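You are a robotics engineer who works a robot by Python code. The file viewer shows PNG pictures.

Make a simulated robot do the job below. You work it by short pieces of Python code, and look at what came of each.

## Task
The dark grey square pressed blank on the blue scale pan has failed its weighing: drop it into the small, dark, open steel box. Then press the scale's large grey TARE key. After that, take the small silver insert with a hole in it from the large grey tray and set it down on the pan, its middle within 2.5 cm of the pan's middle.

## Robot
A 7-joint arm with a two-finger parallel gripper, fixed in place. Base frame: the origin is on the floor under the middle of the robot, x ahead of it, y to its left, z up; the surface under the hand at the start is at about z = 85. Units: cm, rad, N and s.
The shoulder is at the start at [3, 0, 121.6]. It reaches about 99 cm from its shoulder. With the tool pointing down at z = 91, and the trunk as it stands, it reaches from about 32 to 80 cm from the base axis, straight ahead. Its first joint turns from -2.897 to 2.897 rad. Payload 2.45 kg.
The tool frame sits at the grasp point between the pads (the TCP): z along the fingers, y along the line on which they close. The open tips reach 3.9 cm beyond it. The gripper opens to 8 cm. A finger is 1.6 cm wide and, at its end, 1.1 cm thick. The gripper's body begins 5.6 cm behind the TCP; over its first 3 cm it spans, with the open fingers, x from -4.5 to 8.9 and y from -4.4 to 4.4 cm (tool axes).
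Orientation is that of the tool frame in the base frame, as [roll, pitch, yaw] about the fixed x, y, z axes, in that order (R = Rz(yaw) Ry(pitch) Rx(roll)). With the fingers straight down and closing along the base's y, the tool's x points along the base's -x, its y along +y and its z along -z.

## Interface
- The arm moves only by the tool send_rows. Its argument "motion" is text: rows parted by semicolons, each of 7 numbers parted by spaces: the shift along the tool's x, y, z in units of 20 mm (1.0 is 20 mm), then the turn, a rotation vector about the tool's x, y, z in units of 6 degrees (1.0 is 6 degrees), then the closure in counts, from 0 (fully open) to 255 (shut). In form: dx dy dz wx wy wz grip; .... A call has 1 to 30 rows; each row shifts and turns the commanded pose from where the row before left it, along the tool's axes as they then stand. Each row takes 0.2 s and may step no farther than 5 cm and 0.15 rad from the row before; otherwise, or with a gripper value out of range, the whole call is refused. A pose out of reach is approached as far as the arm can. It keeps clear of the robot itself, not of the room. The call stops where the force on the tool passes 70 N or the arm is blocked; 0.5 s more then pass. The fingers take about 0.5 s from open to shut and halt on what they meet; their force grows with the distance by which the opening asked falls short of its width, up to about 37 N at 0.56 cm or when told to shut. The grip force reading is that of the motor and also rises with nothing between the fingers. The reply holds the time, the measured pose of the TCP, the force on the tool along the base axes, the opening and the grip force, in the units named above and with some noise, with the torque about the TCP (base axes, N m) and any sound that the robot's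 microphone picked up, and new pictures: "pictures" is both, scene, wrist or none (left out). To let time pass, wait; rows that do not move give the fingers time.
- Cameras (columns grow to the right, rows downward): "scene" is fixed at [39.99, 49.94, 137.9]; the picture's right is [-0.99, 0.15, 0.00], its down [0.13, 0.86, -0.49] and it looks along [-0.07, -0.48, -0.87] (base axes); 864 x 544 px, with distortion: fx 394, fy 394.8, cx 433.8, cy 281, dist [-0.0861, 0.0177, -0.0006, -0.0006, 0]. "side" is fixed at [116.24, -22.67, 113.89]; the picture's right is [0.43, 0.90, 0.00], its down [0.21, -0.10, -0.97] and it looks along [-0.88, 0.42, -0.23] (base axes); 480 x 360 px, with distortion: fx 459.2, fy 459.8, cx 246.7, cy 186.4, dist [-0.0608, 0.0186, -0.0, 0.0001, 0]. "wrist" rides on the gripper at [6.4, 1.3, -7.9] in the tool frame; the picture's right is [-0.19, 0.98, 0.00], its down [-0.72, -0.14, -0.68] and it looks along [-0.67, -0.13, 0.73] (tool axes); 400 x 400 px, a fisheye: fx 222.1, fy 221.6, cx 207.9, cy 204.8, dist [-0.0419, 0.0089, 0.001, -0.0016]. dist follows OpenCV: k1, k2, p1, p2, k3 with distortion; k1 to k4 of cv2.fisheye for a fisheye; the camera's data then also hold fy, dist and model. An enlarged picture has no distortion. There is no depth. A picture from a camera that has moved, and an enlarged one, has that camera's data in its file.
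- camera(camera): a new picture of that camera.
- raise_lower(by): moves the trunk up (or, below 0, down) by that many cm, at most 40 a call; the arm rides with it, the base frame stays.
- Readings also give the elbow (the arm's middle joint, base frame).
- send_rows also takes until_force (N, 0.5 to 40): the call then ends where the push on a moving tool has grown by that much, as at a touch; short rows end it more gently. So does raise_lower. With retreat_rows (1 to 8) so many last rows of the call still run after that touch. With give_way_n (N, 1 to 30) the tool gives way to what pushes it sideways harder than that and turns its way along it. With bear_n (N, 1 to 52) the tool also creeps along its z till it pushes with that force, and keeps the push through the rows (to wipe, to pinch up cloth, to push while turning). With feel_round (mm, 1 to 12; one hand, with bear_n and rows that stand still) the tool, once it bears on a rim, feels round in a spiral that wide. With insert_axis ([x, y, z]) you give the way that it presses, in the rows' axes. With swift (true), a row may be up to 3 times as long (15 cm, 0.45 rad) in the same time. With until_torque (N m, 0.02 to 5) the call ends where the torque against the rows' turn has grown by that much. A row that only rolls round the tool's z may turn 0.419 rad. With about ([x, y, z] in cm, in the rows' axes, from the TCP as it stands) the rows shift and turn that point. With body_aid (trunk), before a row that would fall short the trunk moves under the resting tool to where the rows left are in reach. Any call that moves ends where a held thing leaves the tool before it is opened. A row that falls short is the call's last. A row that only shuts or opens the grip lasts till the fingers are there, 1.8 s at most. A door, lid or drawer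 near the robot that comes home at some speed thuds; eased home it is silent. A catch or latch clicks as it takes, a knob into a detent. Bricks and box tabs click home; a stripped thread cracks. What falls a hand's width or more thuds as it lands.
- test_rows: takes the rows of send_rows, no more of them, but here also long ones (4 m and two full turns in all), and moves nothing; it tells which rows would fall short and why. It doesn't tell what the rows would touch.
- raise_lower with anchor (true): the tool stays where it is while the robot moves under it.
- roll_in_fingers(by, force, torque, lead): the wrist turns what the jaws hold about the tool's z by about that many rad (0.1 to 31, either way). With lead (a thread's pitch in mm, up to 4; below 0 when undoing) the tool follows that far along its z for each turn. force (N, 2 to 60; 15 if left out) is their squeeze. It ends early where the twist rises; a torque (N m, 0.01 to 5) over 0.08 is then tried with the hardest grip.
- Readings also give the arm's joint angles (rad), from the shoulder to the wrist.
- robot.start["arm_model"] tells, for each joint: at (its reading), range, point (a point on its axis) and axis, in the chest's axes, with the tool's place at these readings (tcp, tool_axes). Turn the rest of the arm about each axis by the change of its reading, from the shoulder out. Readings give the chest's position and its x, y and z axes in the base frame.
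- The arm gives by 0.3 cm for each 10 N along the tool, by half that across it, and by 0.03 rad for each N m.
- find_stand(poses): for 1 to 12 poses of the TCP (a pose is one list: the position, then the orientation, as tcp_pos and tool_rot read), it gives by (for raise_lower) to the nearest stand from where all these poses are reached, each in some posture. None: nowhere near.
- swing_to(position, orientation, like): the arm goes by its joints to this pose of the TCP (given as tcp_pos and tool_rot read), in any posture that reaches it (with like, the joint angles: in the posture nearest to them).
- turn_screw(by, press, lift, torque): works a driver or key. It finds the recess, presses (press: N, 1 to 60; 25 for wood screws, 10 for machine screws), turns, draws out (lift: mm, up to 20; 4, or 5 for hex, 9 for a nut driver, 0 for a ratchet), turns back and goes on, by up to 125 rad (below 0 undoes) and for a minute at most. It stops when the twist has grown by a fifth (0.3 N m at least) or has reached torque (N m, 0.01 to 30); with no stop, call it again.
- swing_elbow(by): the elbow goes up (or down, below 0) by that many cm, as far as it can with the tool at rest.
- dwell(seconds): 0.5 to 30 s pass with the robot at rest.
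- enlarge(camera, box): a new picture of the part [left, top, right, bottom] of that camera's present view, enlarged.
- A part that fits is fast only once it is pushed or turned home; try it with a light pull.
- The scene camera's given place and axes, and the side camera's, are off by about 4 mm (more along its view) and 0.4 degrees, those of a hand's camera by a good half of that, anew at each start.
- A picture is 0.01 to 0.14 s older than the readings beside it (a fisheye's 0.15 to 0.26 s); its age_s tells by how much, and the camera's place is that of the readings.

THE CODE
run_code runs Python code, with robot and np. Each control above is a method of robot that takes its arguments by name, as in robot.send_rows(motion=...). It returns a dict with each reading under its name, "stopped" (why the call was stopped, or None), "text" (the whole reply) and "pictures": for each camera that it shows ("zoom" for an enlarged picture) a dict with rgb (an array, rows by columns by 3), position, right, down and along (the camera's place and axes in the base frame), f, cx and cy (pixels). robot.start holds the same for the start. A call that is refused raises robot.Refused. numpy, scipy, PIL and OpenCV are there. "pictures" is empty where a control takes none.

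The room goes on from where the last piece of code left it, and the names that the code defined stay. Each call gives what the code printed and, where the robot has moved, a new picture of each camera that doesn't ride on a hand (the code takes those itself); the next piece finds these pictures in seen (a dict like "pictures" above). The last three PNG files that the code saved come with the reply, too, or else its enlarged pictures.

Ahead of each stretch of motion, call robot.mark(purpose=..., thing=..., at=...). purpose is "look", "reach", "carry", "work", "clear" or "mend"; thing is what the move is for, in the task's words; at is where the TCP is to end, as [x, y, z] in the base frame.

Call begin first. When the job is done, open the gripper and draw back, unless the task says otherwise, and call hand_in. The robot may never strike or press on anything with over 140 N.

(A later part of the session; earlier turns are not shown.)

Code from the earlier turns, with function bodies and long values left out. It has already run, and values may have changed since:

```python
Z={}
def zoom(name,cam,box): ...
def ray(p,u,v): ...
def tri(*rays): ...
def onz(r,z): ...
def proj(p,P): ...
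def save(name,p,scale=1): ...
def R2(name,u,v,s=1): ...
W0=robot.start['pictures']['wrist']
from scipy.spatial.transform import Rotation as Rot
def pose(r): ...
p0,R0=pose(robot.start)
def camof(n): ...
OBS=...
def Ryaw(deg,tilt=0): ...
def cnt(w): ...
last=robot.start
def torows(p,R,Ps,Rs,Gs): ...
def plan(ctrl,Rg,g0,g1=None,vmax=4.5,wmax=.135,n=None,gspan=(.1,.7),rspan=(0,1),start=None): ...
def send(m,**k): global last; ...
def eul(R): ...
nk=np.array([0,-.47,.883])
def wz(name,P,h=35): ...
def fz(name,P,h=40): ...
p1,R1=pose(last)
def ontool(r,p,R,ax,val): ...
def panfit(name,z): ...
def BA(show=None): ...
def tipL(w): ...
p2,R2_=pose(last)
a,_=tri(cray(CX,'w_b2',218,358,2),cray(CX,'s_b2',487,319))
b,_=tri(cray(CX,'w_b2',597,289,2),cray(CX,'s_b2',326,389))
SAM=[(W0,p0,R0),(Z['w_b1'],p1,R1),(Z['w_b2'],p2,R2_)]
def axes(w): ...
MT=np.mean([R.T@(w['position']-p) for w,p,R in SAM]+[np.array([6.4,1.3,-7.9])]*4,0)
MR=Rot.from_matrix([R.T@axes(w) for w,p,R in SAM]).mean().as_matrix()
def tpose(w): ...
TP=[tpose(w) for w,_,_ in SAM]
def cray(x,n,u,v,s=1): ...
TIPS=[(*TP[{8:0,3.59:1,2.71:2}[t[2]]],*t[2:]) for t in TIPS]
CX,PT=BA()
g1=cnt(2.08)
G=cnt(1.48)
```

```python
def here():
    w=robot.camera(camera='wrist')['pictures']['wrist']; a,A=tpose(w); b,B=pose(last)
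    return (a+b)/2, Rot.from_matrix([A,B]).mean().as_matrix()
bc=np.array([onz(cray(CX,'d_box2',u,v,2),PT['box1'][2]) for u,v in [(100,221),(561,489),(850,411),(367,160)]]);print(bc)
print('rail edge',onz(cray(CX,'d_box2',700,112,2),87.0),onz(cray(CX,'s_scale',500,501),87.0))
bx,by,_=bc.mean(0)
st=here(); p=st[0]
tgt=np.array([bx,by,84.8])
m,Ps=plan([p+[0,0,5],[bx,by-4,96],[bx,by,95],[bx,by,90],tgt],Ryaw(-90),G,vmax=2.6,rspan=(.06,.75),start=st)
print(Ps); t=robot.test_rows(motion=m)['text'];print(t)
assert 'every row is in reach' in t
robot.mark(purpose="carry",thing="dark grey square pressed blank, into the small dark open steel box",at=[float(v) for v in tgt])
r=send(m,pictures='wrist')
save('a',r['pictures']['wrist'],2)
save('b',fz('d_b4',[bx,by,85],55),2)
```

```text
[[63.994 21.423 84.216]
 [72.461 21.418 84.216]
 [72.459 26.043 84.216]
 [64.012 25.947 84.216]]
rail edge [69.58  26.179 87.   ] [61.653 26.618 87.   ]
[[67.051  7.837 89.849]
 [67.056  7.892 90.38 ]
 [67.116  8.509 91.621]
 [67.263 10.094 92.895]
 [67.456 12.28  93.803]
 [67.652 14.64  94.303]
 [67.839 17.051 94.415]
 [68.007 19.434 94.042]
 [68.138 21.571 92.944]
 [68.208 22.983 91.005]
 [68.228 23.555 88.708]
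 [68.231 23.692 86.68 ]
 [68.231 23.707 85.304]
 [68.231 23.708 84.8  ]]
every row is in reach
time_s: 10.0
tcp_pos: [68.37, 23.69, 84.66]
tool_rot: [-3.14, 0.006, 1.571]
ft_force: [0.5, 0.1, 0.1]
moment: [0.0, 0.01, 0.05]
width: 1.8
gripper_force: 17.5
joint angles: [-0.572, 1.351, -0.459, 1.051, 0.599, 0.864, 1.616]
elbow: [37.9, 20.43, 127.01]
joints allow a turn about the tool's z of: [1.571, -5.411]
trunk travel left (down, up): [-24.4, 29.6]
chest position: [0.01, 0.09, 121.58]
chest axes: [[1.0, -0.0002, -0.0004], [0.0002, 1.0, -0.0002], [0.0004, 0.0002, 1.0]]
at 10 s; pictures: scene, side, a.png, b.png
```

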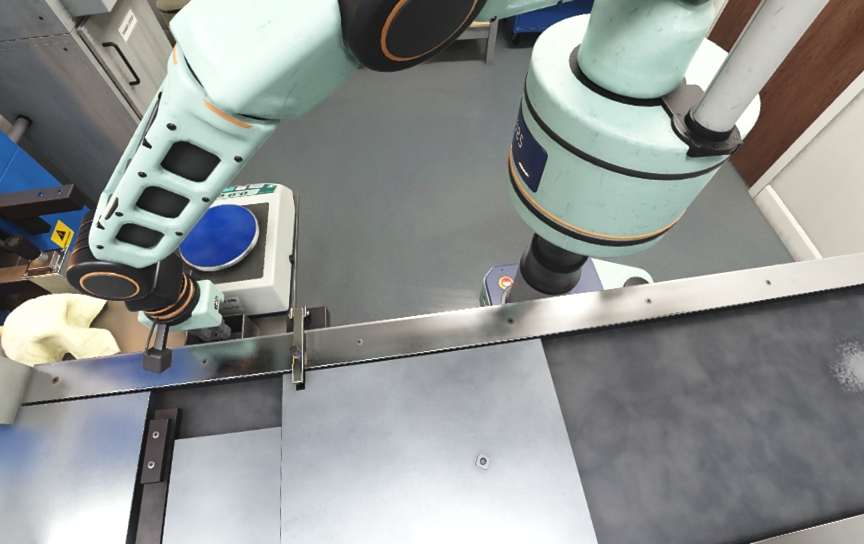

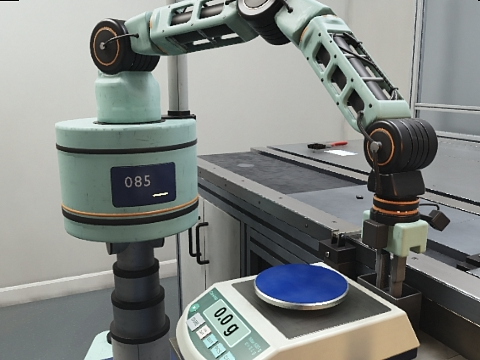

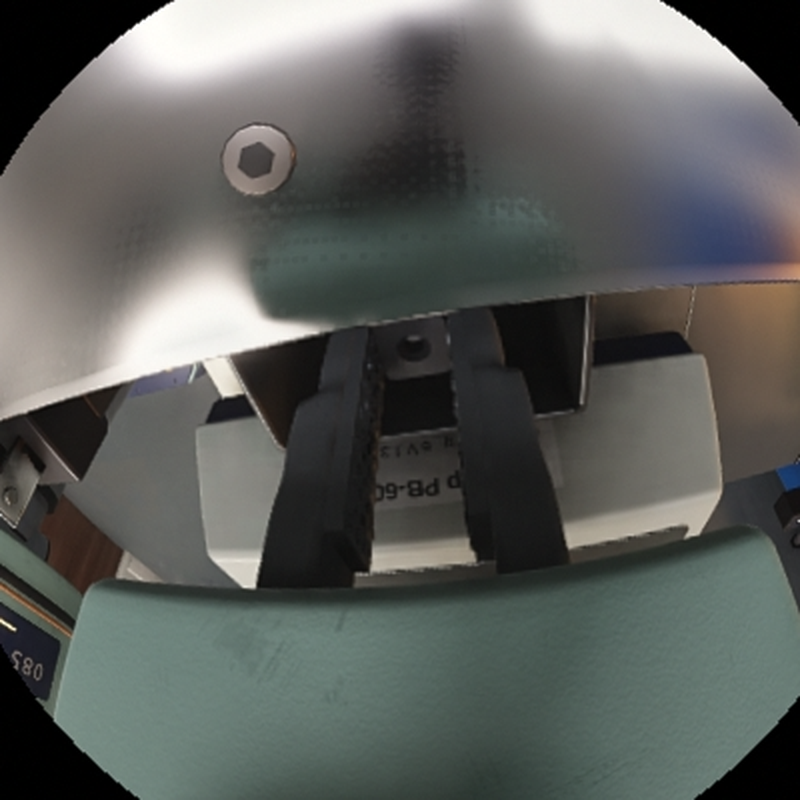

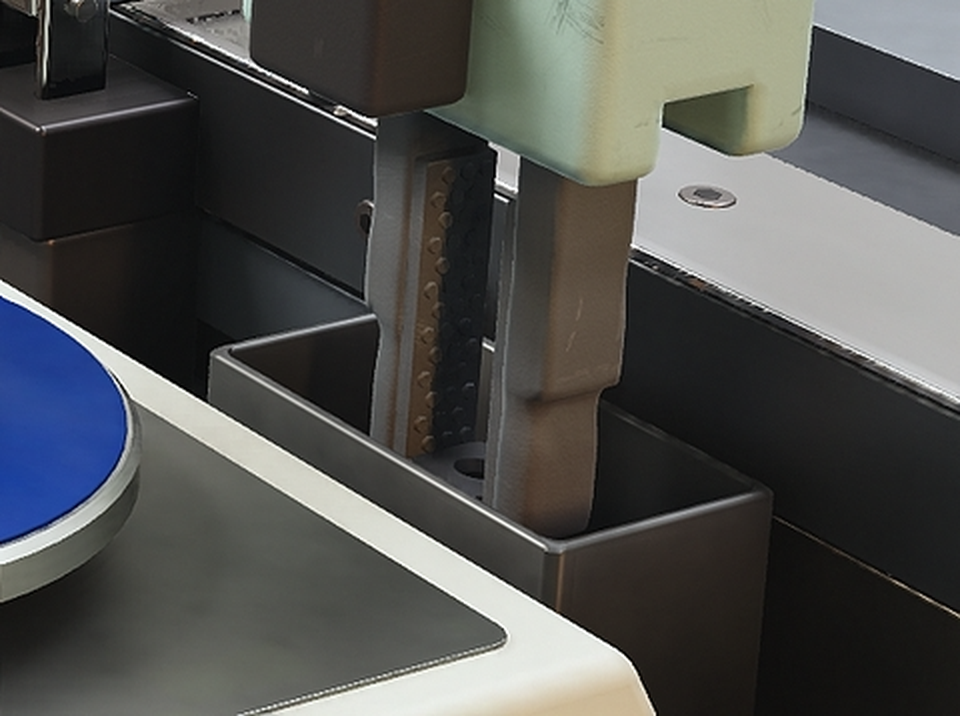

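```python
robot.mark(purpose="clear",thing="dark grey square pressed blank",at=[float(v) for v in tgt])
G=cnt(2.7)
r=send(f"0 0 0 0 0 0 {G}",pictures='wrist')
save('a',r['pictures']['wrist'],2)
save('b',fz('d_b5',[bx,by,85],55),2)
save('c',fz('s_b5',[bx,by,82],55))
```

```text
time_s: 11.0
tcp_pos: [68.38, 23.84, 84.63]
tool_rot: [-3.14, 0.006, 1.571]
ft_force: [0.2, 0.1, 0.5]
mean force: [0.04, -0.11, -0.1]
moment: [0.01, -0.01, -0.01]
width: 2.71
gripper_force: 0.1
joint angles: [-0.572, 1.353, -0.459, 1.047, 0.599, 0.866, 1.618]
elbow: [37.75, 20.36, 127.03]
joints allow a turn about the tool's z of: [1.571, -5.411]
trunk travel left (down, up): [-24.4, 29.6]
chest position: [0.0, 0.09, 121.58]
chest axes: [[1.0, -0.0002, -0.0004], [0.0002, 1.0, -0.0001], [0.0004, 0.0001, 1.0]]
at 11 s; pictures: scene, side, a.png, b.png, c.png
```

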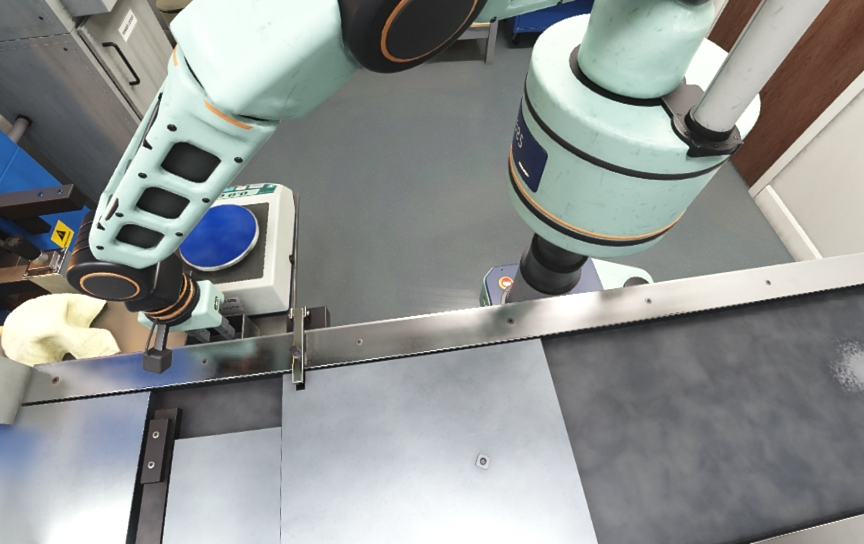

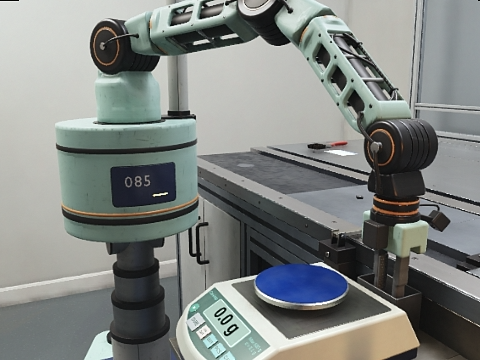

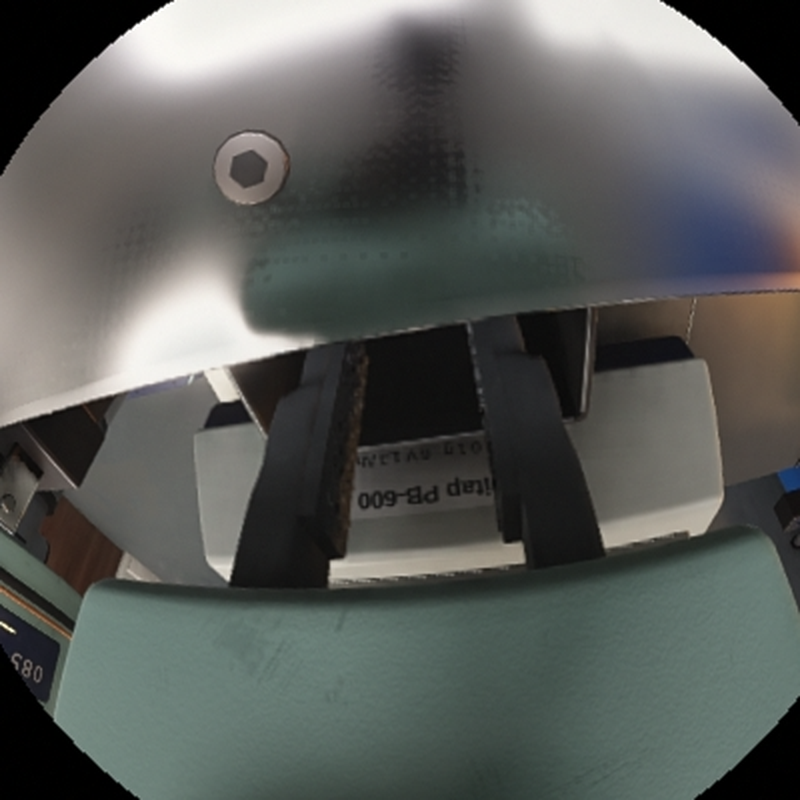

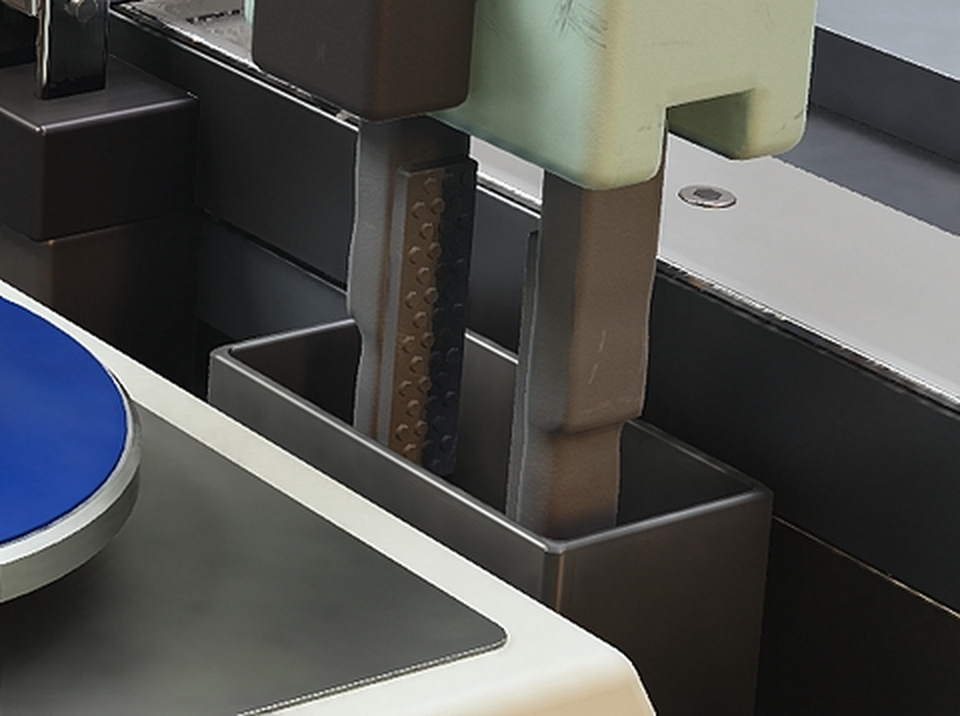

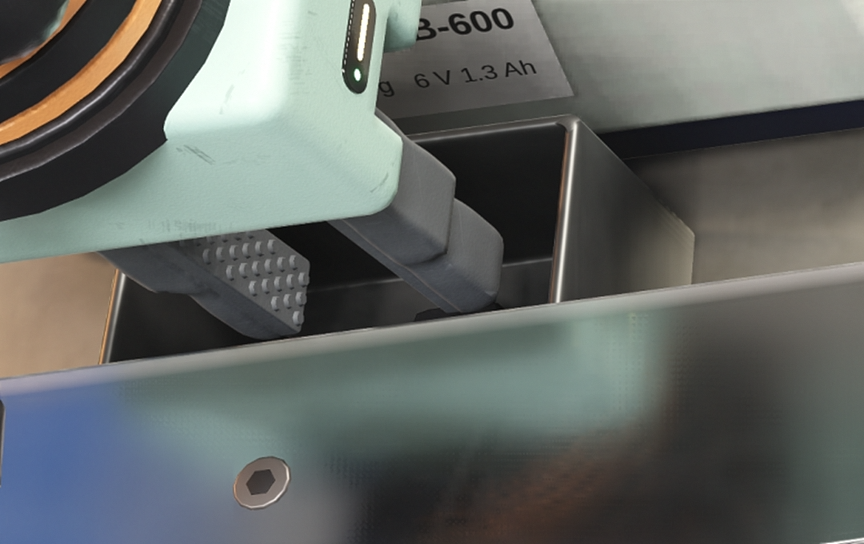

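```python
K0=np.mean([PT['k%d'%i] for i in range(4)],0); print(K0)
st=here(); p=st[0]
tgt=K0+nk*3.4+[-.15,0,0]; RK=Ryaw(-90,28)
m,Ps=plan([p+[0,0,6],p+[0,0,12],[66.5,9,99],tgt+nk*9+[0,2,0],tgt+nk*4,tgt],RK,G,255,vmax=3.4,gspan=(.25,.6),rspan=(.2,.92),start=st)
print(Ps); t=robot.test_rows(motion=m)['text'];print(t)
assert 'every row is in reach' in t
robot.mark(purpose="reach",thing="the scale's large grey TARE key",at=[float(v) for v in tgt])
r=send(m,pictures='wrist'); G=255
save('a',wz('w_k1',K0,60),2)
save('b',fz('d_k1',K0+nk*1.2,45),2)
save('c',fz('s_b6',[bx,by,82],55))
```

```text
[64.404 -5.429 83.441]
[[68.328 23.777 84.689]
 [68.328 23.776 85.316]
 [68.319 23.707 86.96 ]
 [68.253 23.169 89.389]
 [68.04  21.446 91.913]
 [67.693 18.644 93.71 ]
 [67.297 15.442 94.737]
 [66.884 12.116 95.239]
 [66.466  8.755 95.356]
 [66.047  5.397 95.155]
 [65.629  2.071 94.651]
 [65.215 -1.186 93.812]
 [64.814 -4.265 92.544]
 [64.473 -6.706 90.736]
 [64.286 -7.645 88.522]
 [64.255 -7.284 86.968]
 [64.254 -7.027 86.443]]
every row is in reach
time_s: 15.0
tcp_pos: [64.21, -7.11, 86.37]
tool_rot: [3.14, -0.492, 1.574]
ft_force: [-0.7, -0.3, 0.0]
moment: [0.03, 0.02, -0.03]
width: 0.0
gripper_force: 33.3
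joint angles: [0.171, 1.196, -0.155, 1.358, 0.824, 0.916, 0.707]
elbow: [41.04, -7.35, 132.92]
joints allow a turn about the tool's z of: [2.443, -4.712]
trunk travel left (down, up): [-24.4, 29.6]
chest position: [0.02, 0.07, 121.55]
chest axes: [[1.0, 0.0, -0.0004], [0.0, 1.0, 0.0], [0.0004, 0.0, 1.0]]
at 15 s; pictures: scene, side, a.png, b.png, c.png
```

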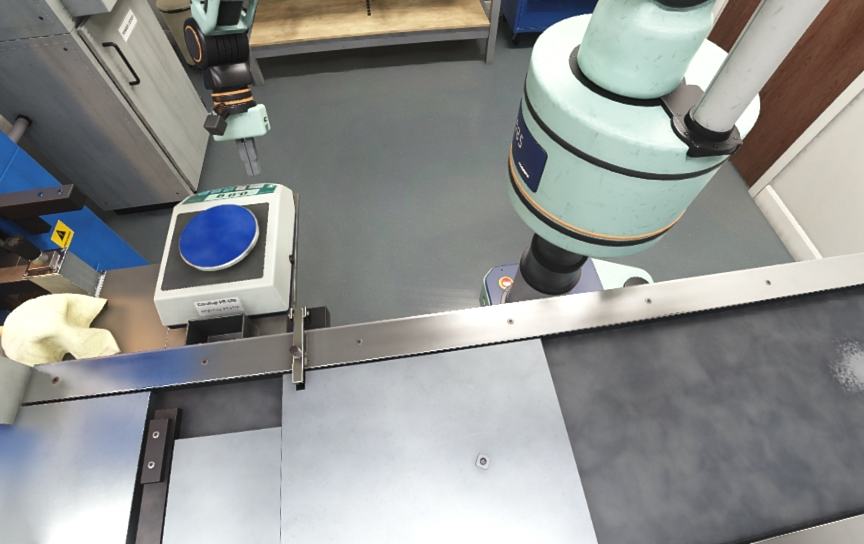

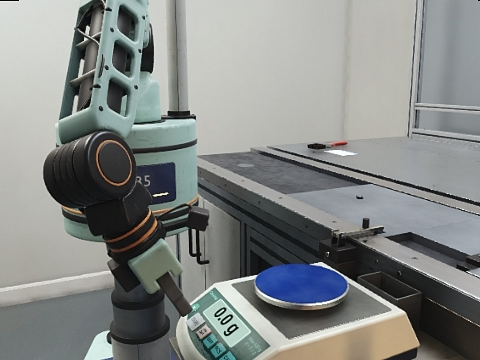

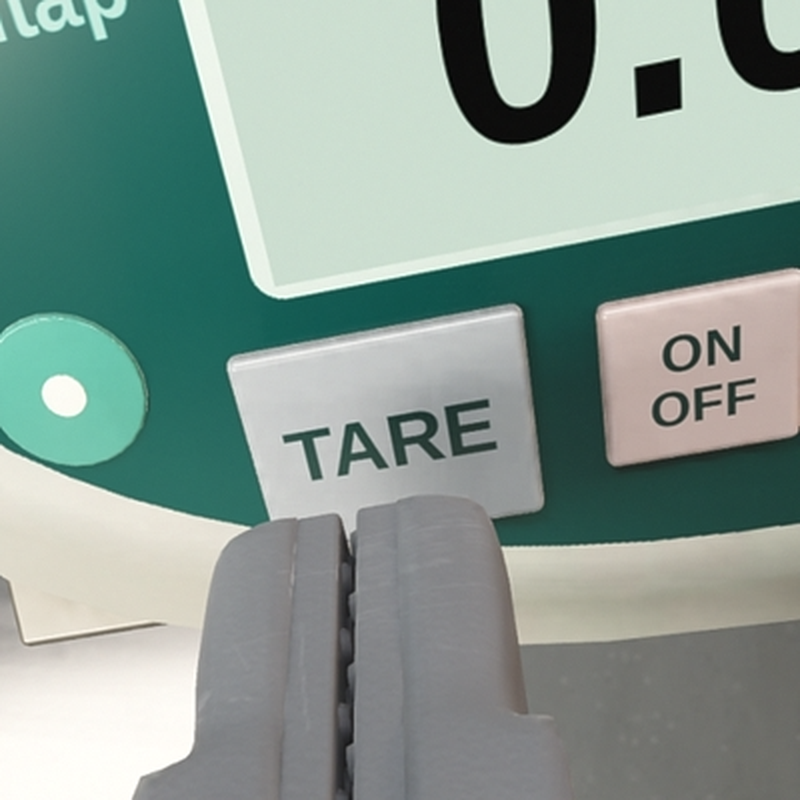

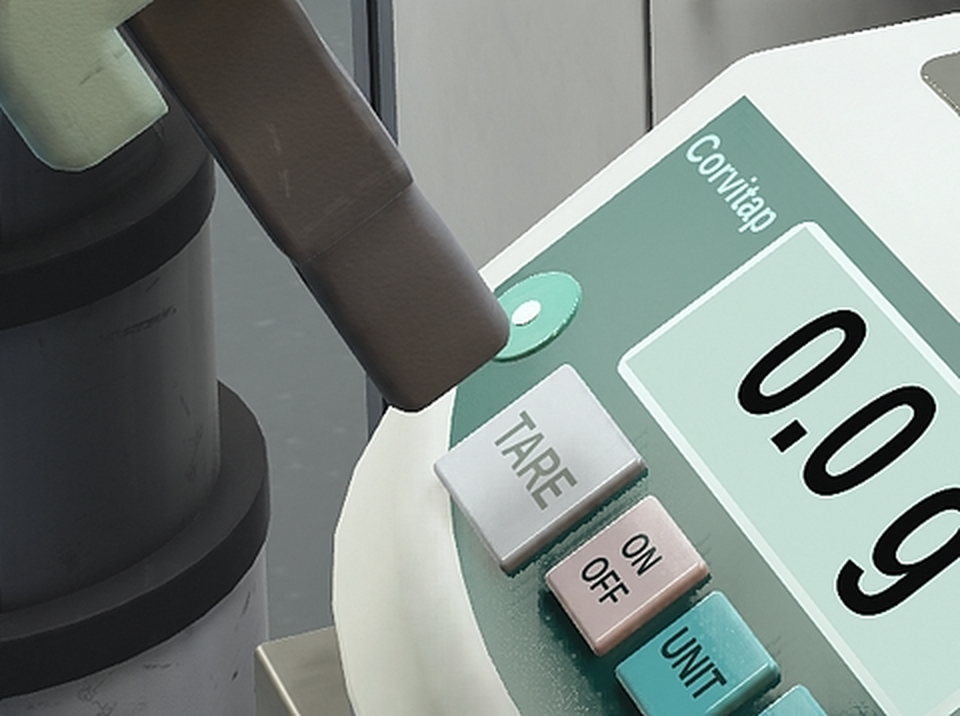

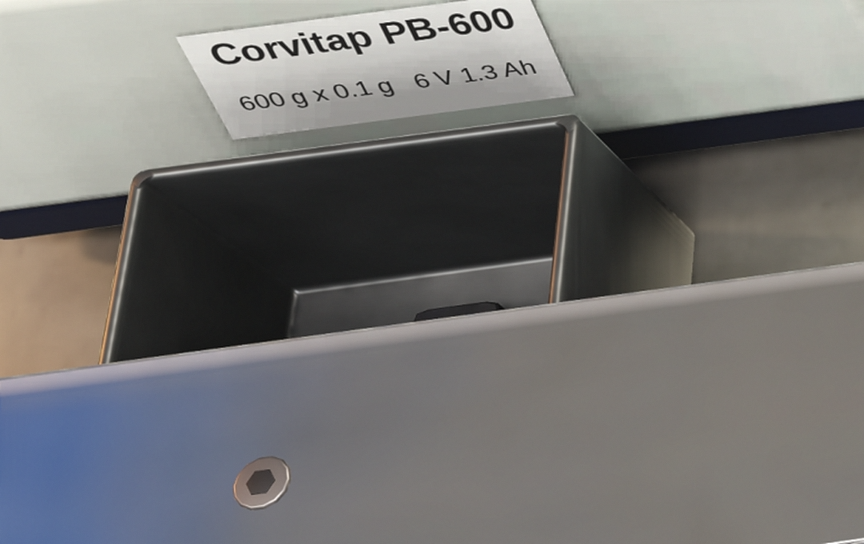

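```python
pk,Rk=tpose(Z['w_k1'])
for n,uv in [('k0',(230,363)),('k1',(519,310)),('k2',(543,510)),('dot',(64,396))]:
    P,e=tri(cray(CX,'w_k1',*uv,2),*[cray(CX,*o) for o in OBS[n]]); print(n,P,Rk.T@(P-pk),np.array(e))
print('tip',ontool(cray(CX,'w_k1',348,510,2),pk,Rk,0,.757))
save('a',fz('s_k1',K0+nk*1.2,45))
```

```text
k0 [63.033 -4.525 83.912] [ 1.195 -1.048  3.463] [0.009 0.006 0.014]
k1 [65.705 -4.518 83.924] [1.196 1.624 3.451] [0.032 0.07  0.06 ]
k2 [65.731 -6.326 82.978] [-0.845  1.641  3.436] [0.052 0.017 0.043]
dot [61.472 -4.53  83.872] [ 1.179 -2.609  3.5  ] [0.039 0.008 0.046]
tip [0.757 0.001 1.362]
at 15 s; pictures: a.png
```

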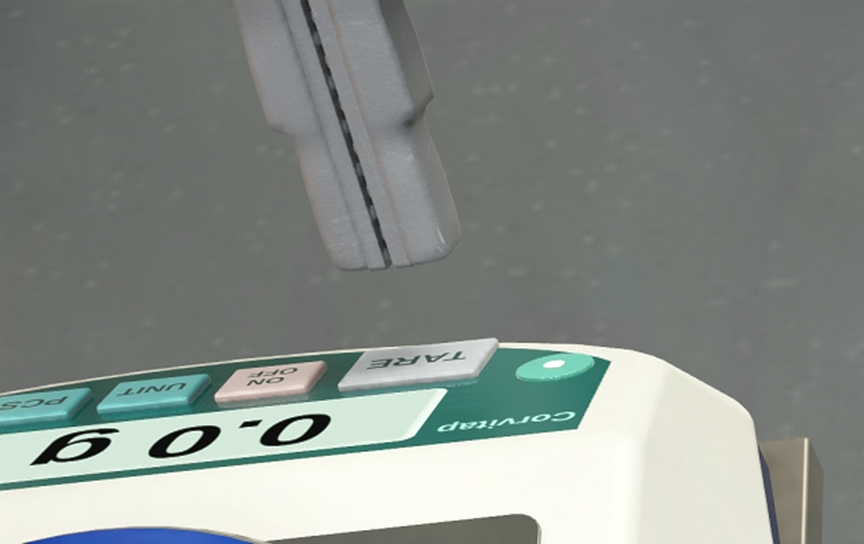

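```python
robot.mark(purpose="work",thing="the scale's large grey TARE key",at=[float(v) for v in pk+Rk@np.array([.16,.14,2.3])])
rows=["0.03 0.03 0.28 0 0 0 255","0.03 0.02 0.26 0 0 0 255","0.02 0.02 0.2 0 0 0 255","0 0 0.13 0 0 0 255","0 0 0.08 0 0 0 255"]+["0 0 0.045 0 0 0 255"]*12
r=send('; '.join(rows),until_force=6)
save('a',fz('s_k2',K0+nk*1.2,45))
save('b',fz('d_k2',K0+nk*1.2,45),2)
save('c',wz('w_k2',K0,60),2)
print(Rk.T@(tpose(Z['w_k2'])[0]-pk))
```

```text
time_s: 18.1
tcp_pos: [64.31, -5.9, 84.58]
tool_rot: [3.14, -0.492, 1.574]
ft_force: [-0.7, 0.5, 0.9]
moment: [-0.02, 0.01, 0.02]
width: 0.0
gripper_force: 32.7
joint angles: [0.159, 1.229, -0.143, 1.344, 0.833, 0.89, 0.709]
elbow: [41.86, -6.69, 131.59]
joints allow a turn about the tool's z of: [2.443, -4.712]
trunk travel left (down, up): [-24.5, 29.5]
chest position: [-0.01, 0.06, 121.55]
chest axes: [[1.0, 0.0001, -0.0002], [-0.0001, 1.0, 0.0001], [0.0002, -0.0001, 1.0]]
heard: click
stopped in row 13: the force on the tool changed by as much as was asked; the commanded pose now lies on the row's line, as far along as the tool got
[0.176 0.193 2.134]
at 18 s; pictures: scene, side, a.png, b.png, c.png
```

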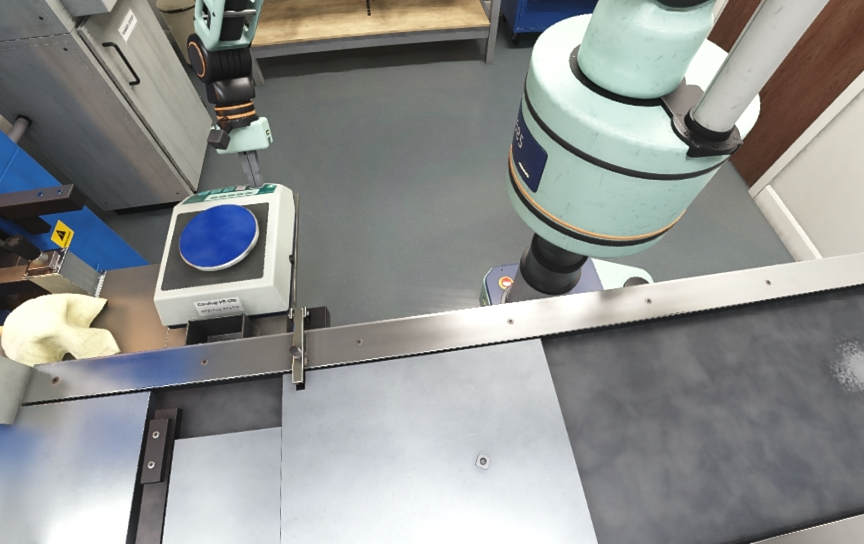

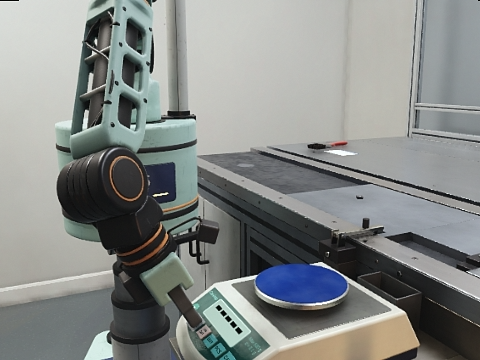

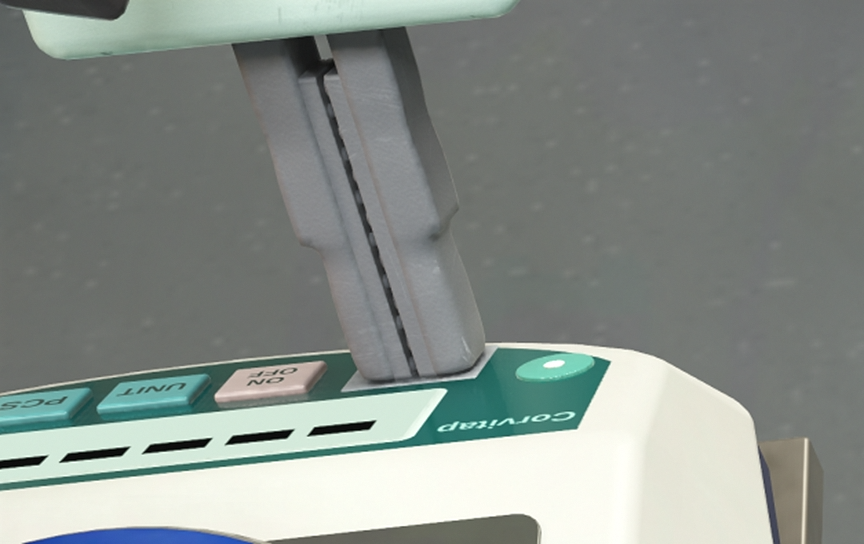

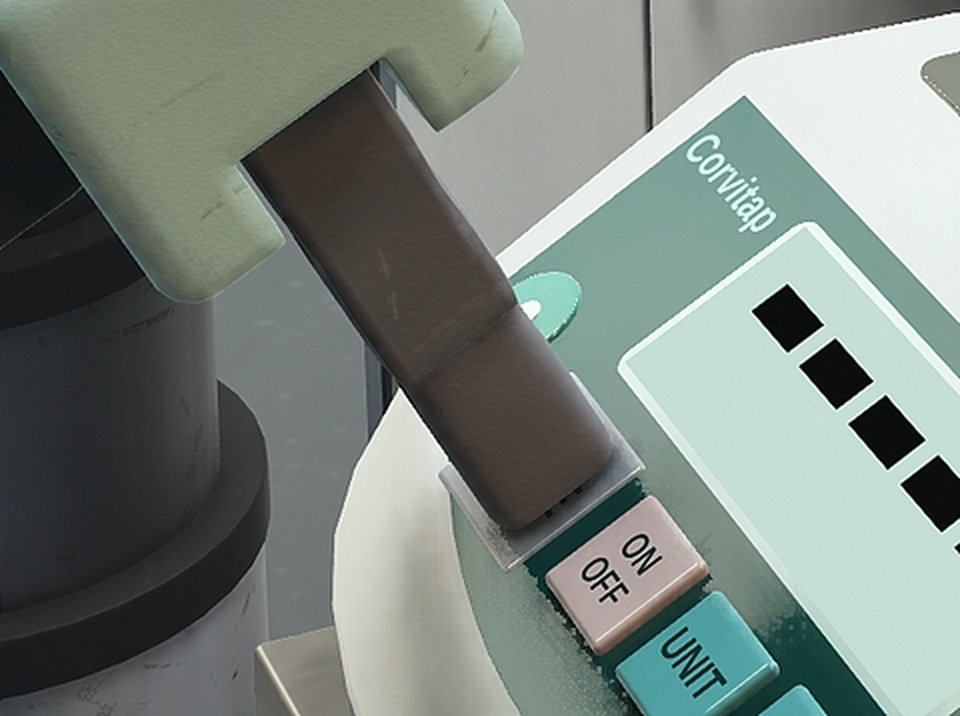

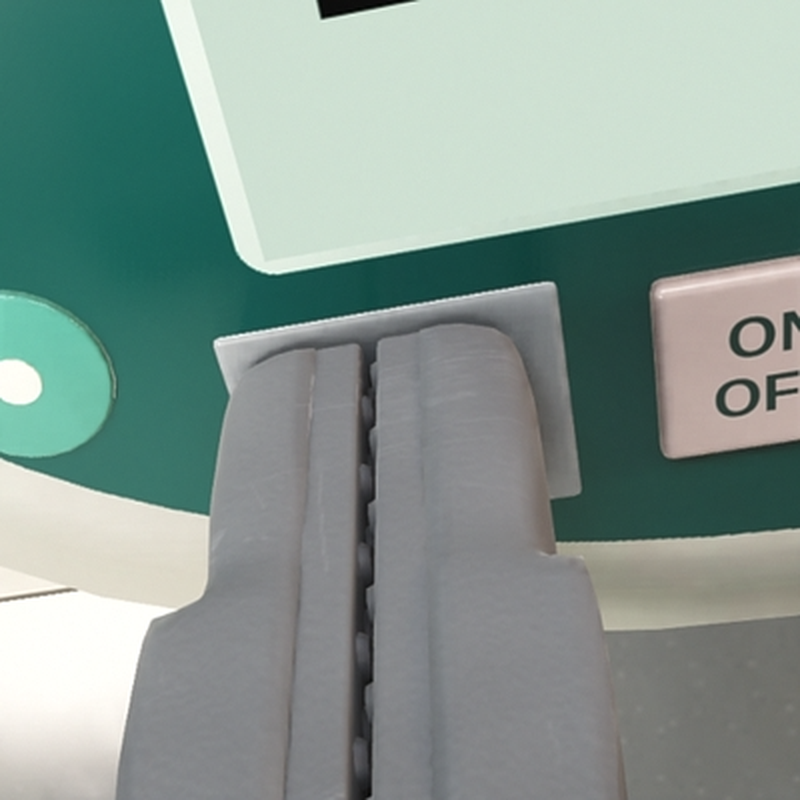

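```python
st=here(); p=st[0]
tgt=np.array([33.0,46.68,91.8]); RI=Ryaw(-29.7); G=cnt(2.5)
m,Ps=plan([p+nk*9,p+nk*12+[-2,4,6],[46,24,100],tgt+[0,0,9],tgt+[0,0,4],tgt],RI,255,G,vmax=4.5,gspan=(.25,.5),rspan=(.06,.85),start=st)
print(Ps); t=robot.test_rows(motion=m)['text'];print(t)
assert 'every row is in reach' in t
robot.mark(purpose="reach",thing="small silver insert with a hole in it",at=[33.0,46.7,88.8])
r=send(m,pictures='wrist')
save('a',wz('w_i1',PT['ins']+[0,0,1],55),2)
save('b',fz('d_i1',PT['ins']+[0,0,1.5],30),2)
save('c',fz('s_i1',PT['ins']+[0,0,1.5],50))
```

```text
[[64.296 -5.972 84.593]
 [64.291 -6.265 85.176]
 [64.213 -6.873 86.754]
 [63.783 -7.124 89.321]
 [62.573 -5.845 92.198]
 [60.753 -3.082 94.412]
 [58.681  0.393 95.956]
 [56.55   4.116 97.034]
 [54.416  7.916 97.799]
 [52.284 11.755 98.345]
 [50.154 15.616 98.723]
 [48.024 19.488 98.957]
 [45.895 23.366 99.063]
 [43.765 27.245 99.04 ]
 [41.635 31.121 98.877]
 [39.507 34.985 98.545]
 [37.434 38.737 97.987]
 [35.552 42.127 97.129]
 [34.033 44.848 95.835]
 [33.167 46.386 93.993]
 [33.004 46.673 92.397]
 [33.    46.68  91.8  ]]
every row is in reach
time_s: 22.9
tcp_pos: [32.98, 46.72, 91.8]
tool_rot: [3.141, 0.002, 2.622]
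ft_force: [-0.8, -0.2, -0.1]
moment: [0.03, 0.02, -0.02]
width: 2.51
gripper_force: 0.1
joint angles: [-1.169, 0.923, -0.23, 1.744, 0.374, 0.517, 1.22]
elbow: [17.31, 31.65, 142.62]
joints allow a turn about the tool's z of: [1.047, -5.411]
trunk travel left (down, up): [-24.5, 29.5]
chest position: [-0.05, -0.02, 121.58]
chest axes: [[1.0, -0.0008, -0.0001], [0.0008, 1.0, -0.0002], [0.0001, 0.0002, 1.0]]
at 23 s; pictures: scene, side, a.png, b.png, c.png
```

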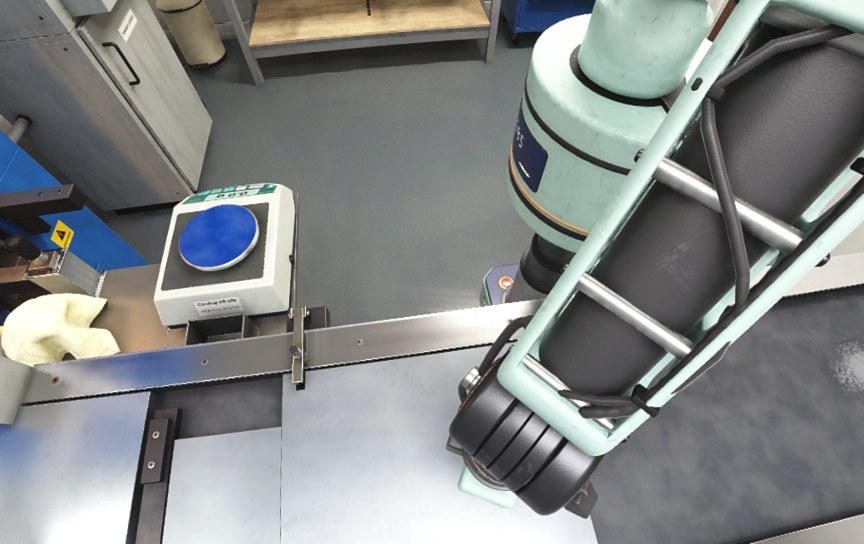

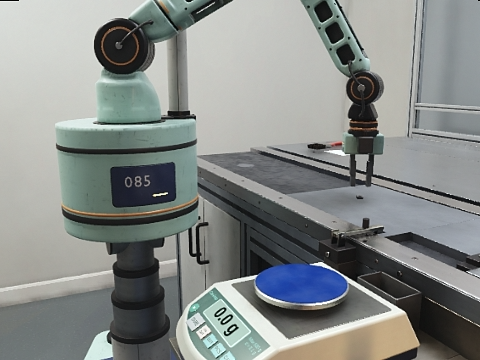

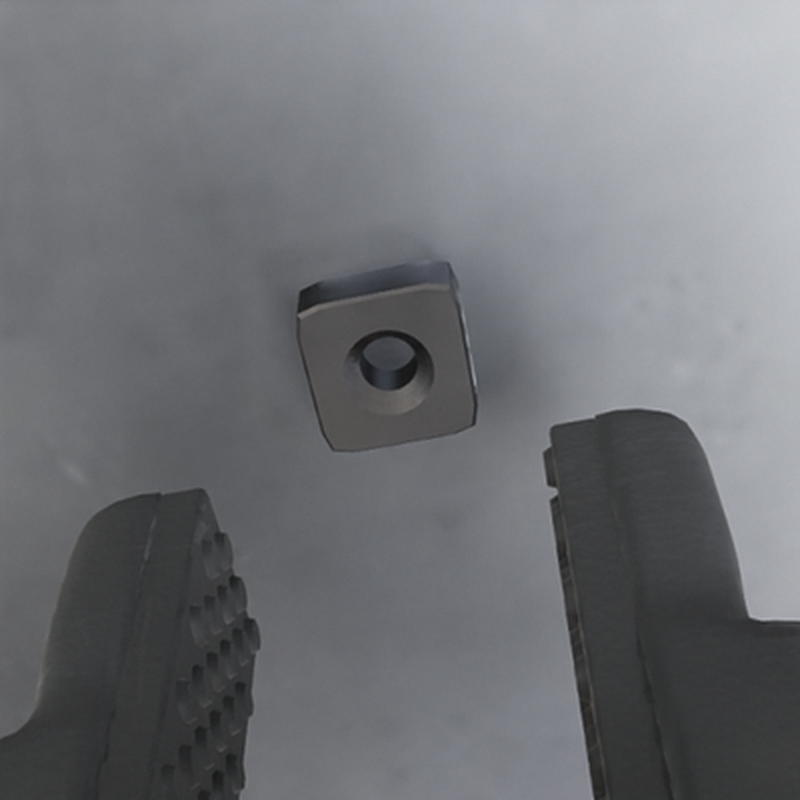

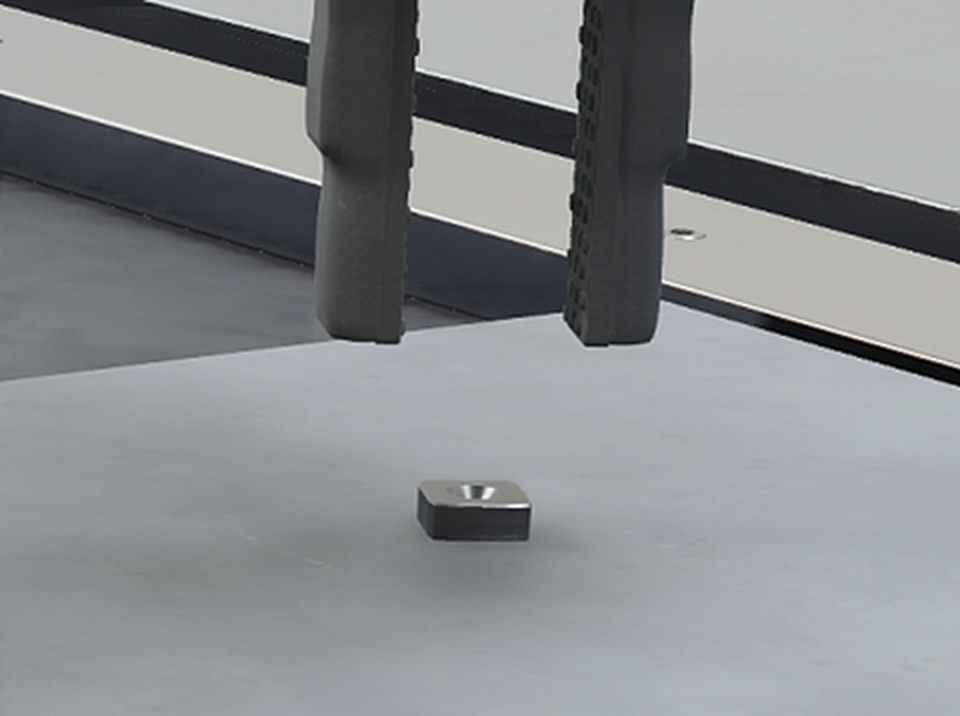

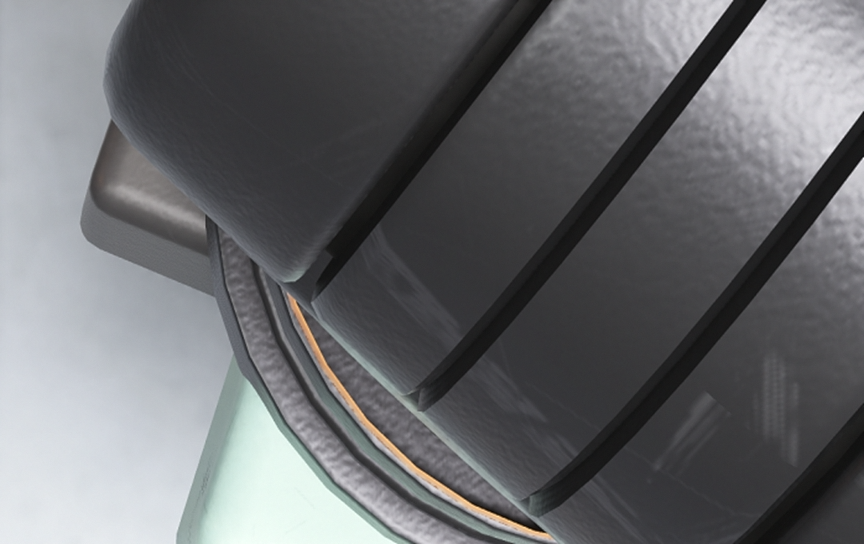

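```python
pi_,Ri=tpose(Z['w_i1']); print(pi_)
P,e=tri(cray(CX,'w_i1',389,372,2),cray(CX,'d_i1',474,491,2)); print(P,Ri.T@(P-pi_),e)
q=np.array([Ri.T@(onz(cray(CX,'w_i1',u,v,2),P[2])-pi_) for u,v in [(297,316),(453,286),(476,424),(335,452)]]);e=np.roll(q,-1,0)-q; print(q,np.linalg.norm(e,axis=1),np.degrees(np.arctan2(e[:,1],e[:,0])))
for uv in [(400,344),(583,346),(480,506),(480,540)]: print(uv,ontool(cray(CX,'d_i1',*uv,2),pi_,Ri,0,-.757))
for uv in [(205,488),(551,426)]: print(uv,ontool(cray(CX,'w_i1',*uv,2),pi_,Ri,0,.757))
print(tipL(2.51))
```

```text
[33.001 46.507 92.06 ]
[32.929 46.579 87.259] [0.104 0.029 4.801] [0.07744880418444314, 0.07744880418444866]
[[ 0.807 -0.757  4.8  ]
 [ 0.815  0.672  4.8  ]
 [-0.562  0.663  4.801]
 [-0.599 -0.725  4.802]] [1.429 1.376 1.388 1.406] [  89.694 -179.609  -91.544   -1.321]
(400, 344) [-0.757 -1.226  2.377]
(583, 346) [-0.757  1.423  2.375]
(480, 506) [-0.757  0.055  4.818]
(480, 540) [-0.757  0.08   5.336]
(205, 488) [ 0.757 -1.345  2.114]
(551, 426) [0.757 1.344 2.151]
2.160681514415137
at 23 s; pictures: none, as the robot has not moved
```

```python
G=cnt(2.1)
d=np.array([.18,-.03,2.92])/2
r=send('; '.join('%.4f %.4f %.4f 0 0 0 %d'%(*(d*f),G) for f in (.14,.28,.28,.18,.09,.03)))
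save('a',wz('w_i2',PT['ins'],45),2)
save('b',fz('d_i2',PT['ins']+[0,0,1.5],30),2)
```

```text
time_s: 24.4
tcp_pos: [32.87, 46.81, 88.85]
tool_rot: [3.141, 0.002, 2.62]
ft_force: [-0.7, -0.1, 0.1]
moment: [-0.03, 0.0, -0.01]
width: 2.08
gripper_force: 0.1
joint angles: [-1.161, 0.983, -0.209, 1.726, 0.387, 0.475, 1.215]
elbow: [18.01, 32.46, 141.38]
joints allow a turn about the tool's z of: [1.222, -5.411]
trunk travel left (down, up): [-24.5, 29.5]
chest position: [0.18, 0.01, 121.46]
chest axes: [[1.0, -0.0001, -0.0003], [0.0001, 1.0, -0.0002], [0.0003, 0.0002, 1.0]]
at 24 s; pictures: scene, side, a.png, b.png
```

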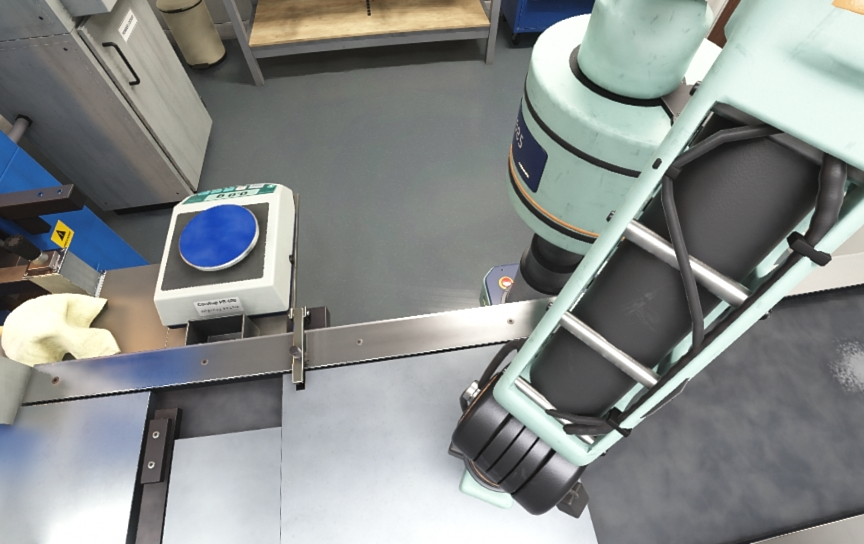

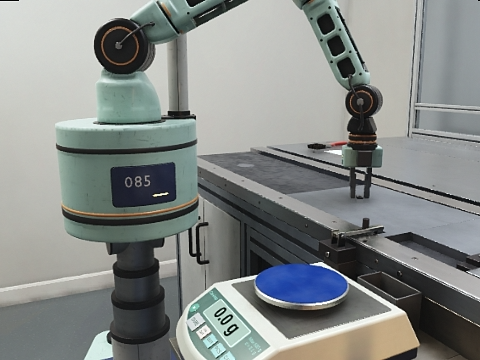

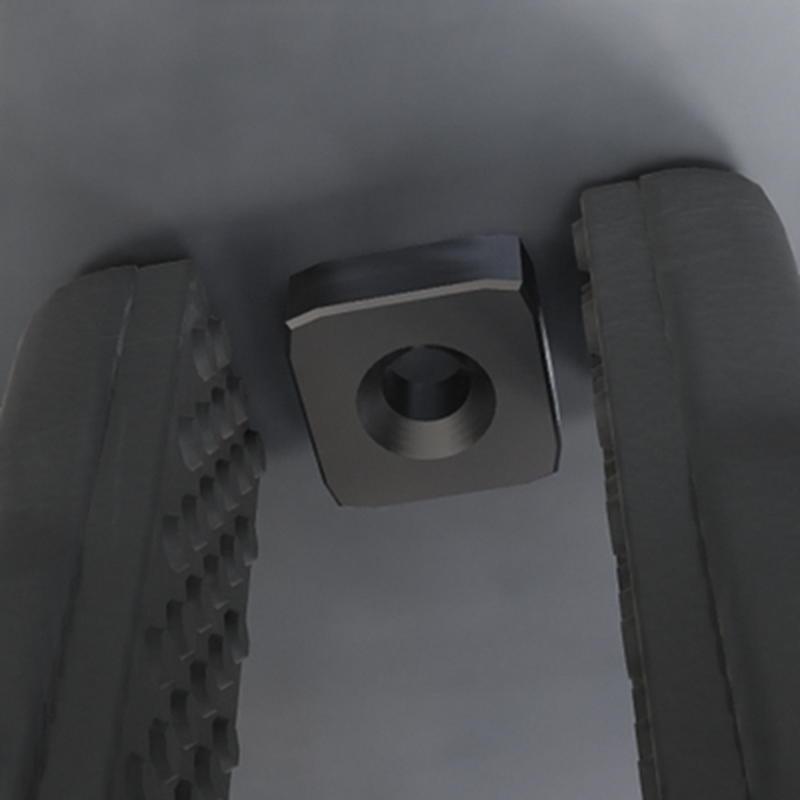

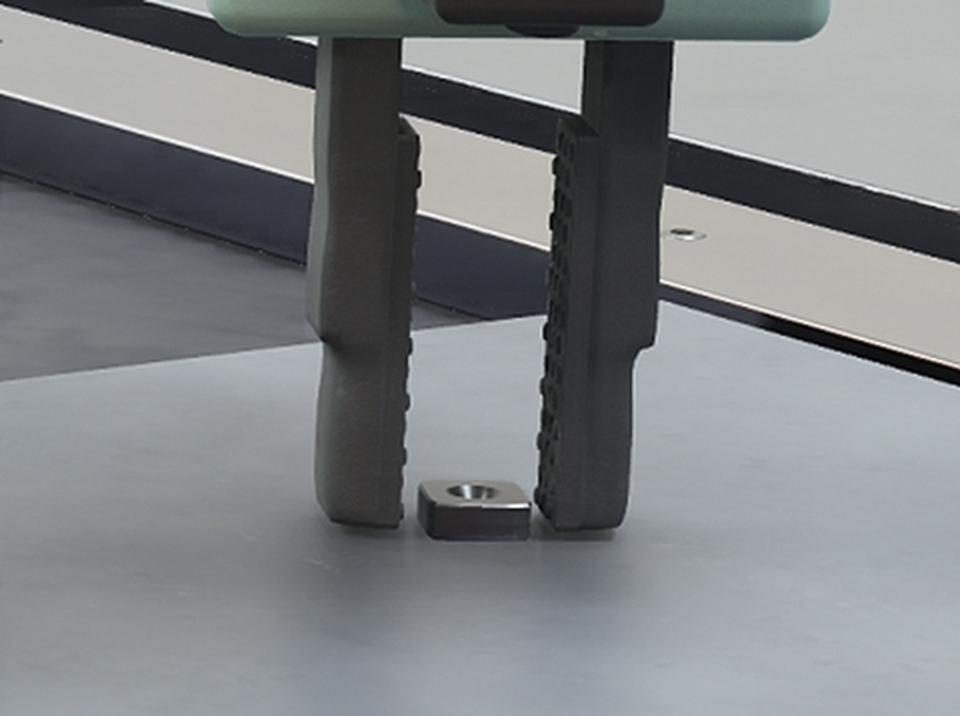

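```python
g1=cnt(1.7); G=cnt(1.1)
r=send(f"0 0.025 0.025 0 0 0 {g1}; 0 0 0.015 0 0 0 {g1}; 0 0 0.035 0 0 0 {g1}; 0 0 0 0 0 0 {G}")
save('a',wz('w_i3',PT['ins'],45),2)
save('b',fz('d_i3',PT['ins']+[0,0,1.5],30),2)
```

```text
time_s: 26.1
tcp_pos: [32.85, 46.95, 88.76]
tool_rot: [-3.14, 0.0, 2.62]
ft_force: [-0.4, -0.3, 1.5]
moment: [0.02, 0.01, 0.0]
width: 1.49
gripper_force: 21.0
joint angles: [-1.161, 0.986, -0.209, 1.721, 0.387, 0.475, 1.216]
elbow: [18.24, 32.51, 140.77]
joints allow a turn about the tool's z of: [1.222, -5.411]
trunk travel left (down, up): [-24.5, 29.5]
chest position: [0.17, 0.0, 121.46]
chest axes: [[1.0, -0.0001, -0.0002], [0.0001, 1.0, -0.0002], [0.0002, 0.0002, 1.0]]
at 26 s; pictures: scene, side, a.png, b.png
```

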